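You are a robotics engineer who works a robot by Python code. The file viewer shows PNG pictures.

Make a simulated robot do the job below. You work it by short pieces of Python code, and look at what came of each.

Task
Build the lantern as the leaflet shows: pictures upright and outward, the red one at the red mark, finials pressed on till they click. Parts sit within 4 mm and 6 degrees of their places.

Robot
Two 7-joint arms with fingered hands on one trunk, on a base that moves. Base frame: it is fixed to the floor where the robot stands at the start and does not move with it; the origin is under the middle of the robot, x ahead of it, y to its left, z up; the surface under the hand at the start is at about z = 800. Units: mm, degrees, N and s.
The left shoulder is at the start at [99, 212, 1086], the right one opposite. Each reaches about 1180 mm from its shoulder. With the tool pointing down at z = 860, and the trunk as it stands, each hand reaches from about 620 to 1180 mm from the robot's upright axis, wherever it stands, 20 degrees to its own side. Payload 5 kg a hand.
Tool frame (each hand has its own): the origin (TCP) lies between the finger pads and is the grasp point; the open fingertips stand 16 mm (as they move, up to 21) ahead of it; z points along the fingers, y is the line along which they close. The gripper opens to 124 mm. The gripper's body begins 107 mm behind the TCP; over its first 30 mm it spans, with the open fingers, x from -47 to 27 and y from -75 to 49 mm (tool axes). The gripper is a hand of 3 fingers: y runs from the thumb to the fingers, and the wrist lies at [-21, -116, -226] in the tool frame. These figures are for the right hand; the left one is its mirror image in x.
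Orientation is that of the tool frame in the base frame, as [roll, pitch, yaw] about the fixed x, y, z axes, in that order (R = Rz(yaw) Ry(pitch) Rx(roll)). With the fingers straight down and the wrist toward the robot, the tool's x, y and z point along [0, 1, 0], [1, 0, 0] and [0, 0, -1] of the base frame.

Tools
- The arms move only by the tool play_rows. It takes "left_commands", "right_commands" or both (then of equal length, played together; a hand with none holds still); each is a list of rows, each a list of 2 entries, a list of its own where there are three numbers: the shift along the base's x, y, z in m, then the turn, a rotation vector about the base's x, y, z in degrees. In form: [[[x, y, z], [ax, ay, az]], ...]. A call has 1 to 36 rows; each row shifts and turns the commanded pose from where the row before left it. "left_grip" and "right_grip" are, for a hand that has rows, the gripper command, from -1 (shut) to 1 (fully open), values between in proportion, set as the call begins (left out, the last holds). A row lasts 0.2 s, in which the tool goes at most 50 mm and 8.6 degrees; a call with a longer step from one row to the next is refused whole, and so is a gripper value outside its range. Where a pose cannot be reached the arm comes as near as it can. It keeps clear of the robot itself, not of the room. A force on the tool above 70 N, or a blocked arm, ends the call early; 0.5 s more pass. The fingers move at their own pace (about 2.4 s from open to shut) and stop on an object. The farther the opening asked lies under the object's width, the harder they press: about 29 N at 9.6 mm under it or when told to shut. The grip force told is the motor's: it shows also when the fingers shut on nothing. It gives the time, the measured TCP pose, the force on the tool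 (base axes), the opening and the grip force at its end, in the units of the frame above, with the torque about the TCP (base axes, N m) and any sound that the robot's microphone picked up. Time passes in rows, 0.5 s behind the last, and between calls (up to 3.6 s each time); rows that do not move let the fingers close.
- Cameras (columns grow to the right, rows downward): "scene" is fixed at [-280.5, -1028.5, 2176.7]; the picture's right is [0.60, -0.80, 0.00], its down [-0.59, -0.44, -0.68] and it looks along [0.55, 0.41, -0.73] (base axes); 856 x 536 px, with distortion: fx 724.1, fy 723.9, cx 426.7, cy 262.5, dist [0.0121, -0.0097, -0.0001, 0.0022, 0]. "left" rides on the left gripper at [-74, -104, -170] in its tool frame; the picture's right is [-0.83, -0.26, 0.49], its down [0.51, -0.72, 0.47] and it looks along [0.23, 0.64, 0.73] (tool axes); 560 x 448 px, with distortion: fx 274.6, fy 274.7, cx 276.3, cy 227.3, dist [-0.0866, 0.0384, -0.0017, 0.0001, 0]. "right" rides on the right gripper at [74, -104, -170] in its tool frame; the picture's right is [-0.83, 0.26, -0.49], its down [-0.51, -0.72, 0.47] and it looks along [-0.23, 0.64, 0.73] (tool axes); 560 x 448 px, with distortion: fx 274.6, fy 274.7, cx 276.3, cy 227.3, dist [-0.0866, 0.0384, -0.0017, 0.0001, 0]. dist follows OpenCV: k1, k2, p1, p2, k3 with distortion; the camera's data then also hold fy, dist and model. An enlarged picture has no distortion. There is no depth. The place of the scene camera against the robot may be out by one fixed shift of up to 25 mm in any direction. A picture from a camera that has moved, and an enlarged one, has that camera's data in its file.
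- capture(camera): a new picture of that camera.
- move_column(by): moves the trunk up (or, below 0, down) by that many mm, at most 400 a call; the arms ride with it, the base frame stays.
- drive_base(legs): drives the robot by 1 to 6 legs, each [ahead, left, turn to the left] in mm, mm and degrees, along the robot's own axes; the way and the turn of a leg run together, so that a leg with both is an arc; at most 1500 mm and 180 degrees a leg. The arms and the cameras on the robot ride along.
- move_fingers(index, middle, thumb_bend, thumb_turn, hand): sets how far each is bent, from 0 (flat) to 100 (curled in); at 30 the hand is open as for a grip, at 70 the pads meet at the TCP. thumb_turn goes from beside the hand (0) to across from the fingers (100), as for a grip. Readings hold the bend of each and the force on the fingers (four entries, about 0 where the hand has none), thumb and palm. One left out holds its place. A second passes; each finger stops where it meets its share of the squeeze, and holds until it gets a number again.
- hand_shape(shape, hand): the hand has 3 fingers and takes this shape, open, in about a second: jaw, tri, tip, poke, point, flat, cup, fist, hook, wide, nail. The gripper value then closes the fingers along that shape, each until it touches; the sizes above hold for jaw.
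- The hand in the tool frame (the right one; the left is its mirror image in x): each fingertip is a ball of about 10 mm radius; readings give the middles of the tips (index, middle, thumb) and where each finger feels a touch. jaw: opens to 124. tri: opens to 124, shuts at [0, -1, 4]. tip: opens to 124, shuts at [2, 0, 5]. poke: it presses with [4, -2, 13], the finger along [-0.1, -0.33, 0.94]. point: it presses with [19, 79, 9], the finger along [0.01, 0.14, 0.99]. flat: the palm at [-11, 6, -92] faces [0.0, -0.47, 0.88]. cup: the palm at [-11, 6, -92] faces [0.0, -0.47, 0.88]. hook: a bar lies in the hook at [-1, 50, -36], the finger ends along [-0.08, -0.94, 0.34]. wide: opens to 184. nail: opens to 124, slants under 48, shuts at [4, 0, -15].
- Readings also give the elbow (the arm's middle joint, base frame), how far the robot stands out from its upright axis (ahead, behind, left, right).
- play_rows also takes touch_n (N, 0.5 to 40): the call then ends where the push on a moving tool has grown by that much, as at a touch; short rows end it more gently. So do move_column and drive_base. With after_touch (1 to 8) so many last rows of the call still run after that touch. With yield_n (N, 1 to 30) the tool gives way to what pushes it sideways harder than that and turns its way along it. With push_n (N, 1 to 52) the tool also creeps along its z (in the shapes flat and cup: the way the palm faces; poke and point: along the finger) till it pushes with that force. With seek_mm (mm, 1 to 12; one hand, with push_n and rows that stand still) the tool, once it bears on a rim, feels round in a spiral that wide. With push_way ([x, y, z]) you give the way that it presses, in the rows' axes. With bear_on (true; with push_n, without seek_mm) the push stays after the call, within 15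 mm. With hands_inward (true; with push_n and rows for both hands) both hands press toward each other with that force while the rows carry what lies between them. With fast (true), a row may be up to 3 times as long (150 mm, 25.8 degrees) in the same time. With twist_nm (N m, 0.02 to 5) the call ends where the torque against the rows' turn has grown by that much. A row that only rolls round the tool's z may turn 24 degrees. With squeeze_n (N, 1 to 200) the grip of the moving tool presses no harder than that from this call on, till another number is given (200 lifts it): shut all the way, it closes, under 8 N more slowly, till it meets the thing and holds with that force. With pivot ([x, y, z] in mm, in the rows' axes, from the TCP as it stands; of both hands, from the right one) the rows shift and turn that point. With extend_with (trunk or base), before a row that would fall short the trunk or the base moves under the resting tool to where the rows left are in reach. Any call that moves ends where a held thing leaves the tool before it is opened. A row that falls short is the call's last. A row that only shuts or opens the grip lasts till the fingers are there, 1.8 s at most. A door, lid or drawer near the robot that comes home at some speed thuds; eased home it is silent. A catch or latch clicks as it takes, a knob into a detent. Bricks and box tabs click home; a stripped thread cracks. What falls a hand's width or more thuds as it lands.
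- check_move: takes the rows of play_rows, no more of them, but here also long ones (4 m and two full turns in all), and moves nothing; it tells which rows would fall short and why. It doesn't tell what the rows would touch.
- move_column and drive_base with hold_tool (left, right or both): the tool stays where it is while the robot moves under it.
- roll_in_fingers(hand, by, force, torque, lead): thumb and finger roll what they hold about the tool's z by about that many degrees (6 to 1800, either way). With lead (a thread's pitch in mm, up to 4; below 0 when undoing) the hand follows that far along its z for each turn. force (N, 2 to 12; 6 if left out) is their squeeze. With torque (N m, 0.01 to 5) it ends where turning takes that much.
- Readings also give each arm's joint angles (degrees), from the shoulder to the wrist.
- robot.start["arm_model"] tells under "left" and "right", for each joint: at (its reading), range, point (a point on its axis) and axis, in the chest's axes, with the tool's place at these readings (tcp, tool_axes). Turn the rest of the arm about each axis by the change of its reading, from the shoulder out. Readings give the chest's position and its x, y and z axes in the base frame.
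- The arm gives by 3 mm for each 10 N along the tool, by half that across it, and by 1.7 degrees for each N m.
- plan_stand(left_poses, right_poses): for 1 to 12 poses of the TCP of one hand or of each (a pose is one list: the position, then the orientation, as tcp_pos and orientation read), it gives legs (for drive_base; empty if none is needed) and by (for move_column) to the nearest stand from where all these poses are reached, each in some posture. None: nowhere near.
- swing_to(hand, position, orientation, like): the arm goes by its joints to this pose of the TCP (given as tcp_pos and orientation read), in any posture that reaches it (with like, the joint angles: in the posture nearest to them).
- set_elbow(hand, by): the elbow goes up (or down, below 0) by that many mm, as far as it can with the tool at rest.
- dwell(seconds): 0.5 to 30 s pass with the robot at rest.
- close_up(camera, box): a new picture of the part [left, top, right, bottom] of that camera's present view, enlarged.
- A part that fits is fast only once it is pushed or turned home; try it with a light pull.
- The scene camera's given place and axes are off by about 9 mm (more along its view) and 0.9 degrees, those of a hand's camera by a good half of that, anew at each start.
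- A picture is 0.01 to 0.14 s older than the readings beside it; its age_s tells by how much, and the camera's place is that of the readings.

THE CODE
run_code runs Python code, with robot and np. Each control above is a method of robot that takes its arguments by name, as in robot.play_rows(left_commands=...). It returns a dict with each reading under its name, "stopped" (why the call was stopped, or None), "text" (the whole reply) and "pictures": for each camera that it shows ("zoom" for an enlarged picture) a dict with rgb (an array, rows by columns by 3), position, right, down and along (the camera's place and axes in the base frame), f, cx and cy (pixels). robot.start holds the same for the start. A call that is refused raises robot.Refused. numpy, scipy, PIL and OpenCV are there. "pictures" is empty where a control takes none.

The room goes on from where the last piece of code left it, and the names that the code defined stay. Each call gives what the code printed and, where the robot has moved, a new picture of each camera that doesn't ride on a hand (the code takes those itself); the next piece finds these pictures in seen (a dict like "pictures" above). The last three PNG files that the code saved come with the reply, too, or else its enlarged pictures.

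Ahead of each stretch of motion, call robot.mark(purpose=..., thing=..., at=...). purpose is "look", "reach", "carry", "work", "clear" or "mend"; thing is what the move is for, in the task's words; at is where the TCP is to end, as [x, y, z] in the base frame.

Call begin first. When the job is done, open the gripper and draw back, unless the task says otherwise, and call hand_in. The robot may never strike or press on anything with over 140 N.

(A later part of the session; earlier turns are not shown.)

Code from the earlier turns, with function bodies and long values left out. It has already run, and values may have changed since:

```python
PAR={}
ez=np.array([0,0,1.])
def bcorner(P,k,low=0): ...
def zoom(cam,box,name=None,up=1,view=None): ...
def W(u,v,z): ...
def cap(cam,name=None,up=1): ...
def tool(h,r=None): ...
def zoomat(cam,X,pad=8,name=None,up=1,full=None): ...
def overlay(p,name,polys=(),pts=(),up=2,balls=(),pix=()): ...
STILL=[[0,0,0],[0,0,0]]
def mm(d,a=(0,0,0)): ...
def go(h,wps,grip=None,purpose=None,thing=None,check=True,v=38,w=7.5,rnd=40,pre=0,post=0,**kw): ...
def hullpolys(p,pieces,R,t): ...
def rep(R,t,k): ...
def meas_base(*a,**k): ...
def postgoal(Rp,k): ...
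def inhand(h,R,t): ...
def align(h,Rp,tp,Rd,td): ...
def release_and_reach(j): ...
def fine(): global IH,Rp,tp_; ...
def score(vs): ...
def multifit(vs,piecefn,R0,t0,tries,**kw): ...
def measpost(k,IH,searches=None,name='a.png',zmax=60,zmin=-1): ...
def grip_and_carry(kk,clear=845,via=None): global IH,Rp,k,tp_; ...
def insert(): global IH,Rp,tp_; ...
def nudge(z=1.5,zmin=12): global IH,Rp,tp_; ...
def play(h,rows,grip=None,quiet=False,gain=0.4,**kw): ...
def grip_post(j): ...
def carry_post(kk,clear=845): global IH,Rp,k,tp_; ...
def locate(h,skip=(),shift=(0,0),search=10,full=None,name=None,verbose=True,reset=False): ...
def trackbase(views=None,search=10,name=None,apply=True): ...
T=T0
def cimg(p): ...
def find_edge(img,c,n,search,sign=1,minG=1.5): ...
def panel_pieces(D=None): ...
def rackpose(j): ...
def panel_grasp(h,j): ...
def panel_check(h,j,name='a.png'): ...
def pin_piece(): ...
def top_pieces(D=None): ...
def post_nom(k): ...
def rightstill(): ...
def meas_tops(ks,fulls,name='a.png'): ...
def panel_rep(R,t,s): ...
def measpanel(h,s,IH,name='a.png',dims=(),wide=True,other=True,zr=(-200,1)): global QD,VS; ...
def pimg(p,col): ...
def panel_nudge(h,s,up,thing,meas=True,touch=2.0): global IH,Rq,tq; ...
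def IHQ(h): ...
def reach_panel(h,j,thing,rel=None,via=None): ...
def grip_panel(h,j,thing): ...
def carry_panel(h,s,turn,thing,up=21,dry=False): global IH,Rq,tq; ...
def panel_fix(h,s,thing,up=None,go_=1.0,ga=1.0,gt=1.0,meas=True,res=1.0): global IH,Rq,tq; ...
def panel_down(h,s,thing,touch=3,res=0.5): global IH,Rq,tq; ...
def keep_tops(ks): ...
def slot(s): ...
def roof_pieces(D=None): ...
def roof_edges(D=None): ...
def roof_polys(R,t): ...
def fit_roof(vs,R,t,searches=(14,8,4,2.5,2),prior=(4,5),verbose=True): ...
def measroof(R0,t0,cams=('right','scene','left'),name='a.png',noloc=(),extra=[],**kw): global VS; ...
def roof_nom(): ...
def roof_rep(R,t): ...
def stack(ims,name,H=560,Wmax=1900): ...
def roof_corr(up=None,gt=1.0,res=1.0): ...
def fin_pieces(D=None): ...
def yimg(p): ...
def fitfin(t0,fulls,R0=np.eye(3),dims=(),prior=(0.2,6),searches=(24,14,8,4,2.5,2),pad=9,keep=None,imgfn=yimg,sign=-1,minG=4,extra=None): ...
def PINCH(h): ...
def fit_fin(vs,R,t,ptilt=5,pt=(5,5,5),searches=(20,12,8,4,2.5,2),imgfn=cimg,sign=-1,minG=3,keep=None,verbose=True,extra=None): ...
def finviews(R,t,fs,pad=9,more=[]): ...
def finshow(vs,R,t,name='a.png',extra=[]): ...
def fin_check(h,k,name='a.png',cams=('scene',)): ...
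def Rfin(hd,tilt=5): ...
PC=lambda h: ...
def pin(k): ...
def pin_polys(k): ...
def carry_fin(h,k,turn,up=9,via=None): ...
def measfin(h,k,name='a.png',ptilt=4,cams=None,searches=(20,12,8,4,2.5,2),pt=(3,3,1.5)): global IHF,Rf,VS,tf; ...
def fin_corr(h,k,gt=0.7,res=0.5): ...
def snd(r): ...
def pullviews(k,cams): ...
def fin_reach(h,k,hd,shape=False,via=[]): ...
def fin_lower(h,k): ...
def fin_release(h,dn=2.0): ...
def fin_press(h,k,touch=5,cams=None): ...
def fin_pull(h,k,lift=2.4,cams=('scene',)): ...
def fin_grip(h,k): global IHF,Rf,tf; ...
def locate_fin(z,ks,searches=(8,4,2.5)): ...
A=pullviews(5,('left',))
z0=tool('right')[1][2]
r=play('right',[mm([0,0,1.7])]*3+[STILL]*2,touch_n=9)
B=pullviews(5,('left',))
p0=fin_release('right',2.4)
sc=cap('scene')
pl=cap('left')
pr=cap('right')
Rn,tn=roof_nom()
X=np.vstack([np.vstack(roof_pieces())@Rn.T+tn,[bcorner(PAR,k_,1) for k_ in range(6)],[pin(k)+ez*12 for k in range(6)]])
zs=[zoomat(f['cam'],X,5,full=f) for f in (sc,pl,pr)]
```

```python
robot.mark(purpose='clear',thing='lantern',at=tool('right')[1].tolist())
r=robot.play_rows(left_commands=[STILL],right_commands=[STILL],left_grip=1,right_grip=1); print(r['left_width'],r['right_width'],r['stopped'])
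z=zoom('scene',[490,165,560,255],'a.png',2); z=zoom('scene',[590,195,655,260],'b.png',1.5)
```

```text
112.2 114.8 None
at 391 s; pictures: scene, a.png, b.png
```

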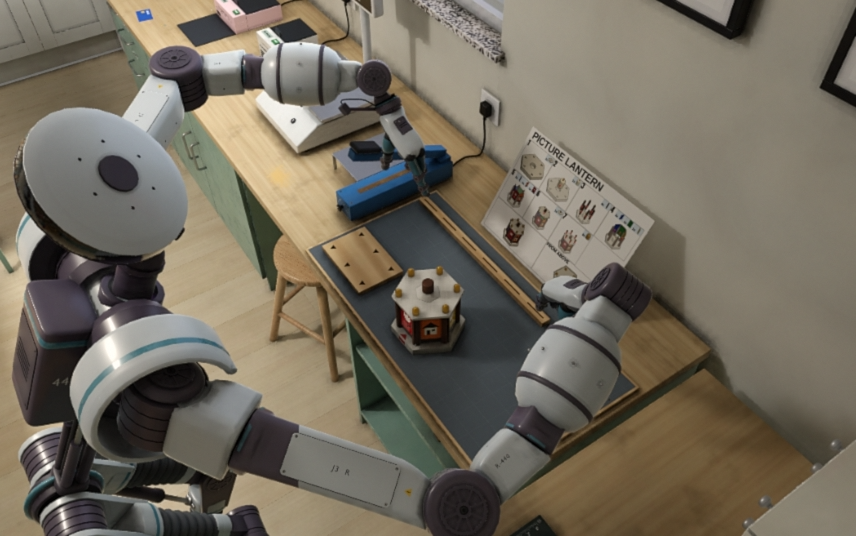

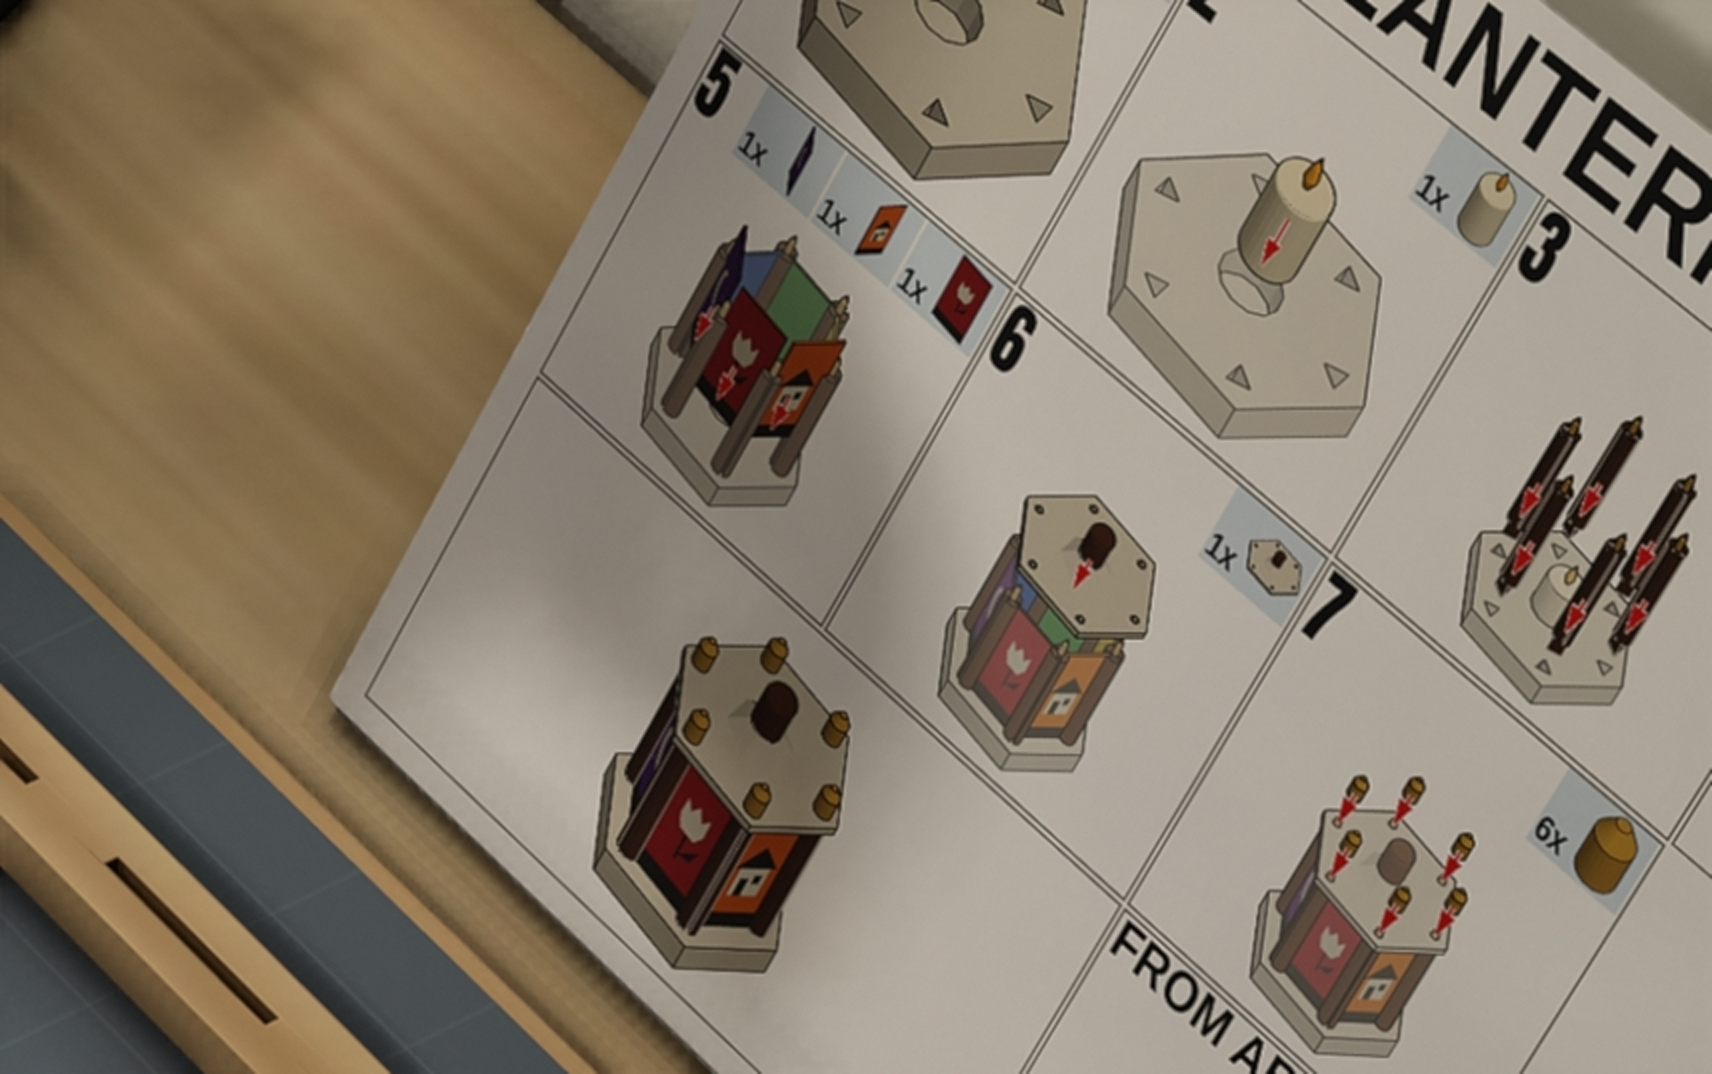

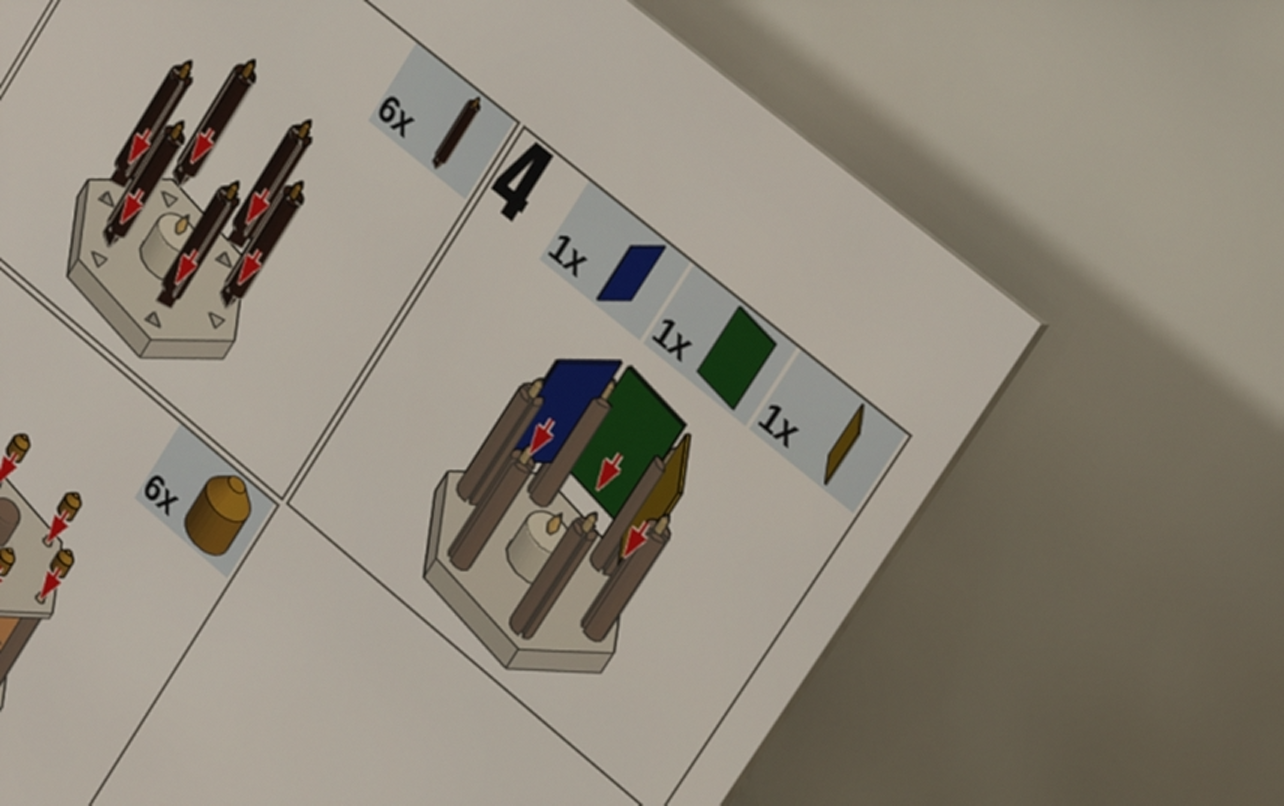

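Request:
hand_in()

```text
Handed in.
```

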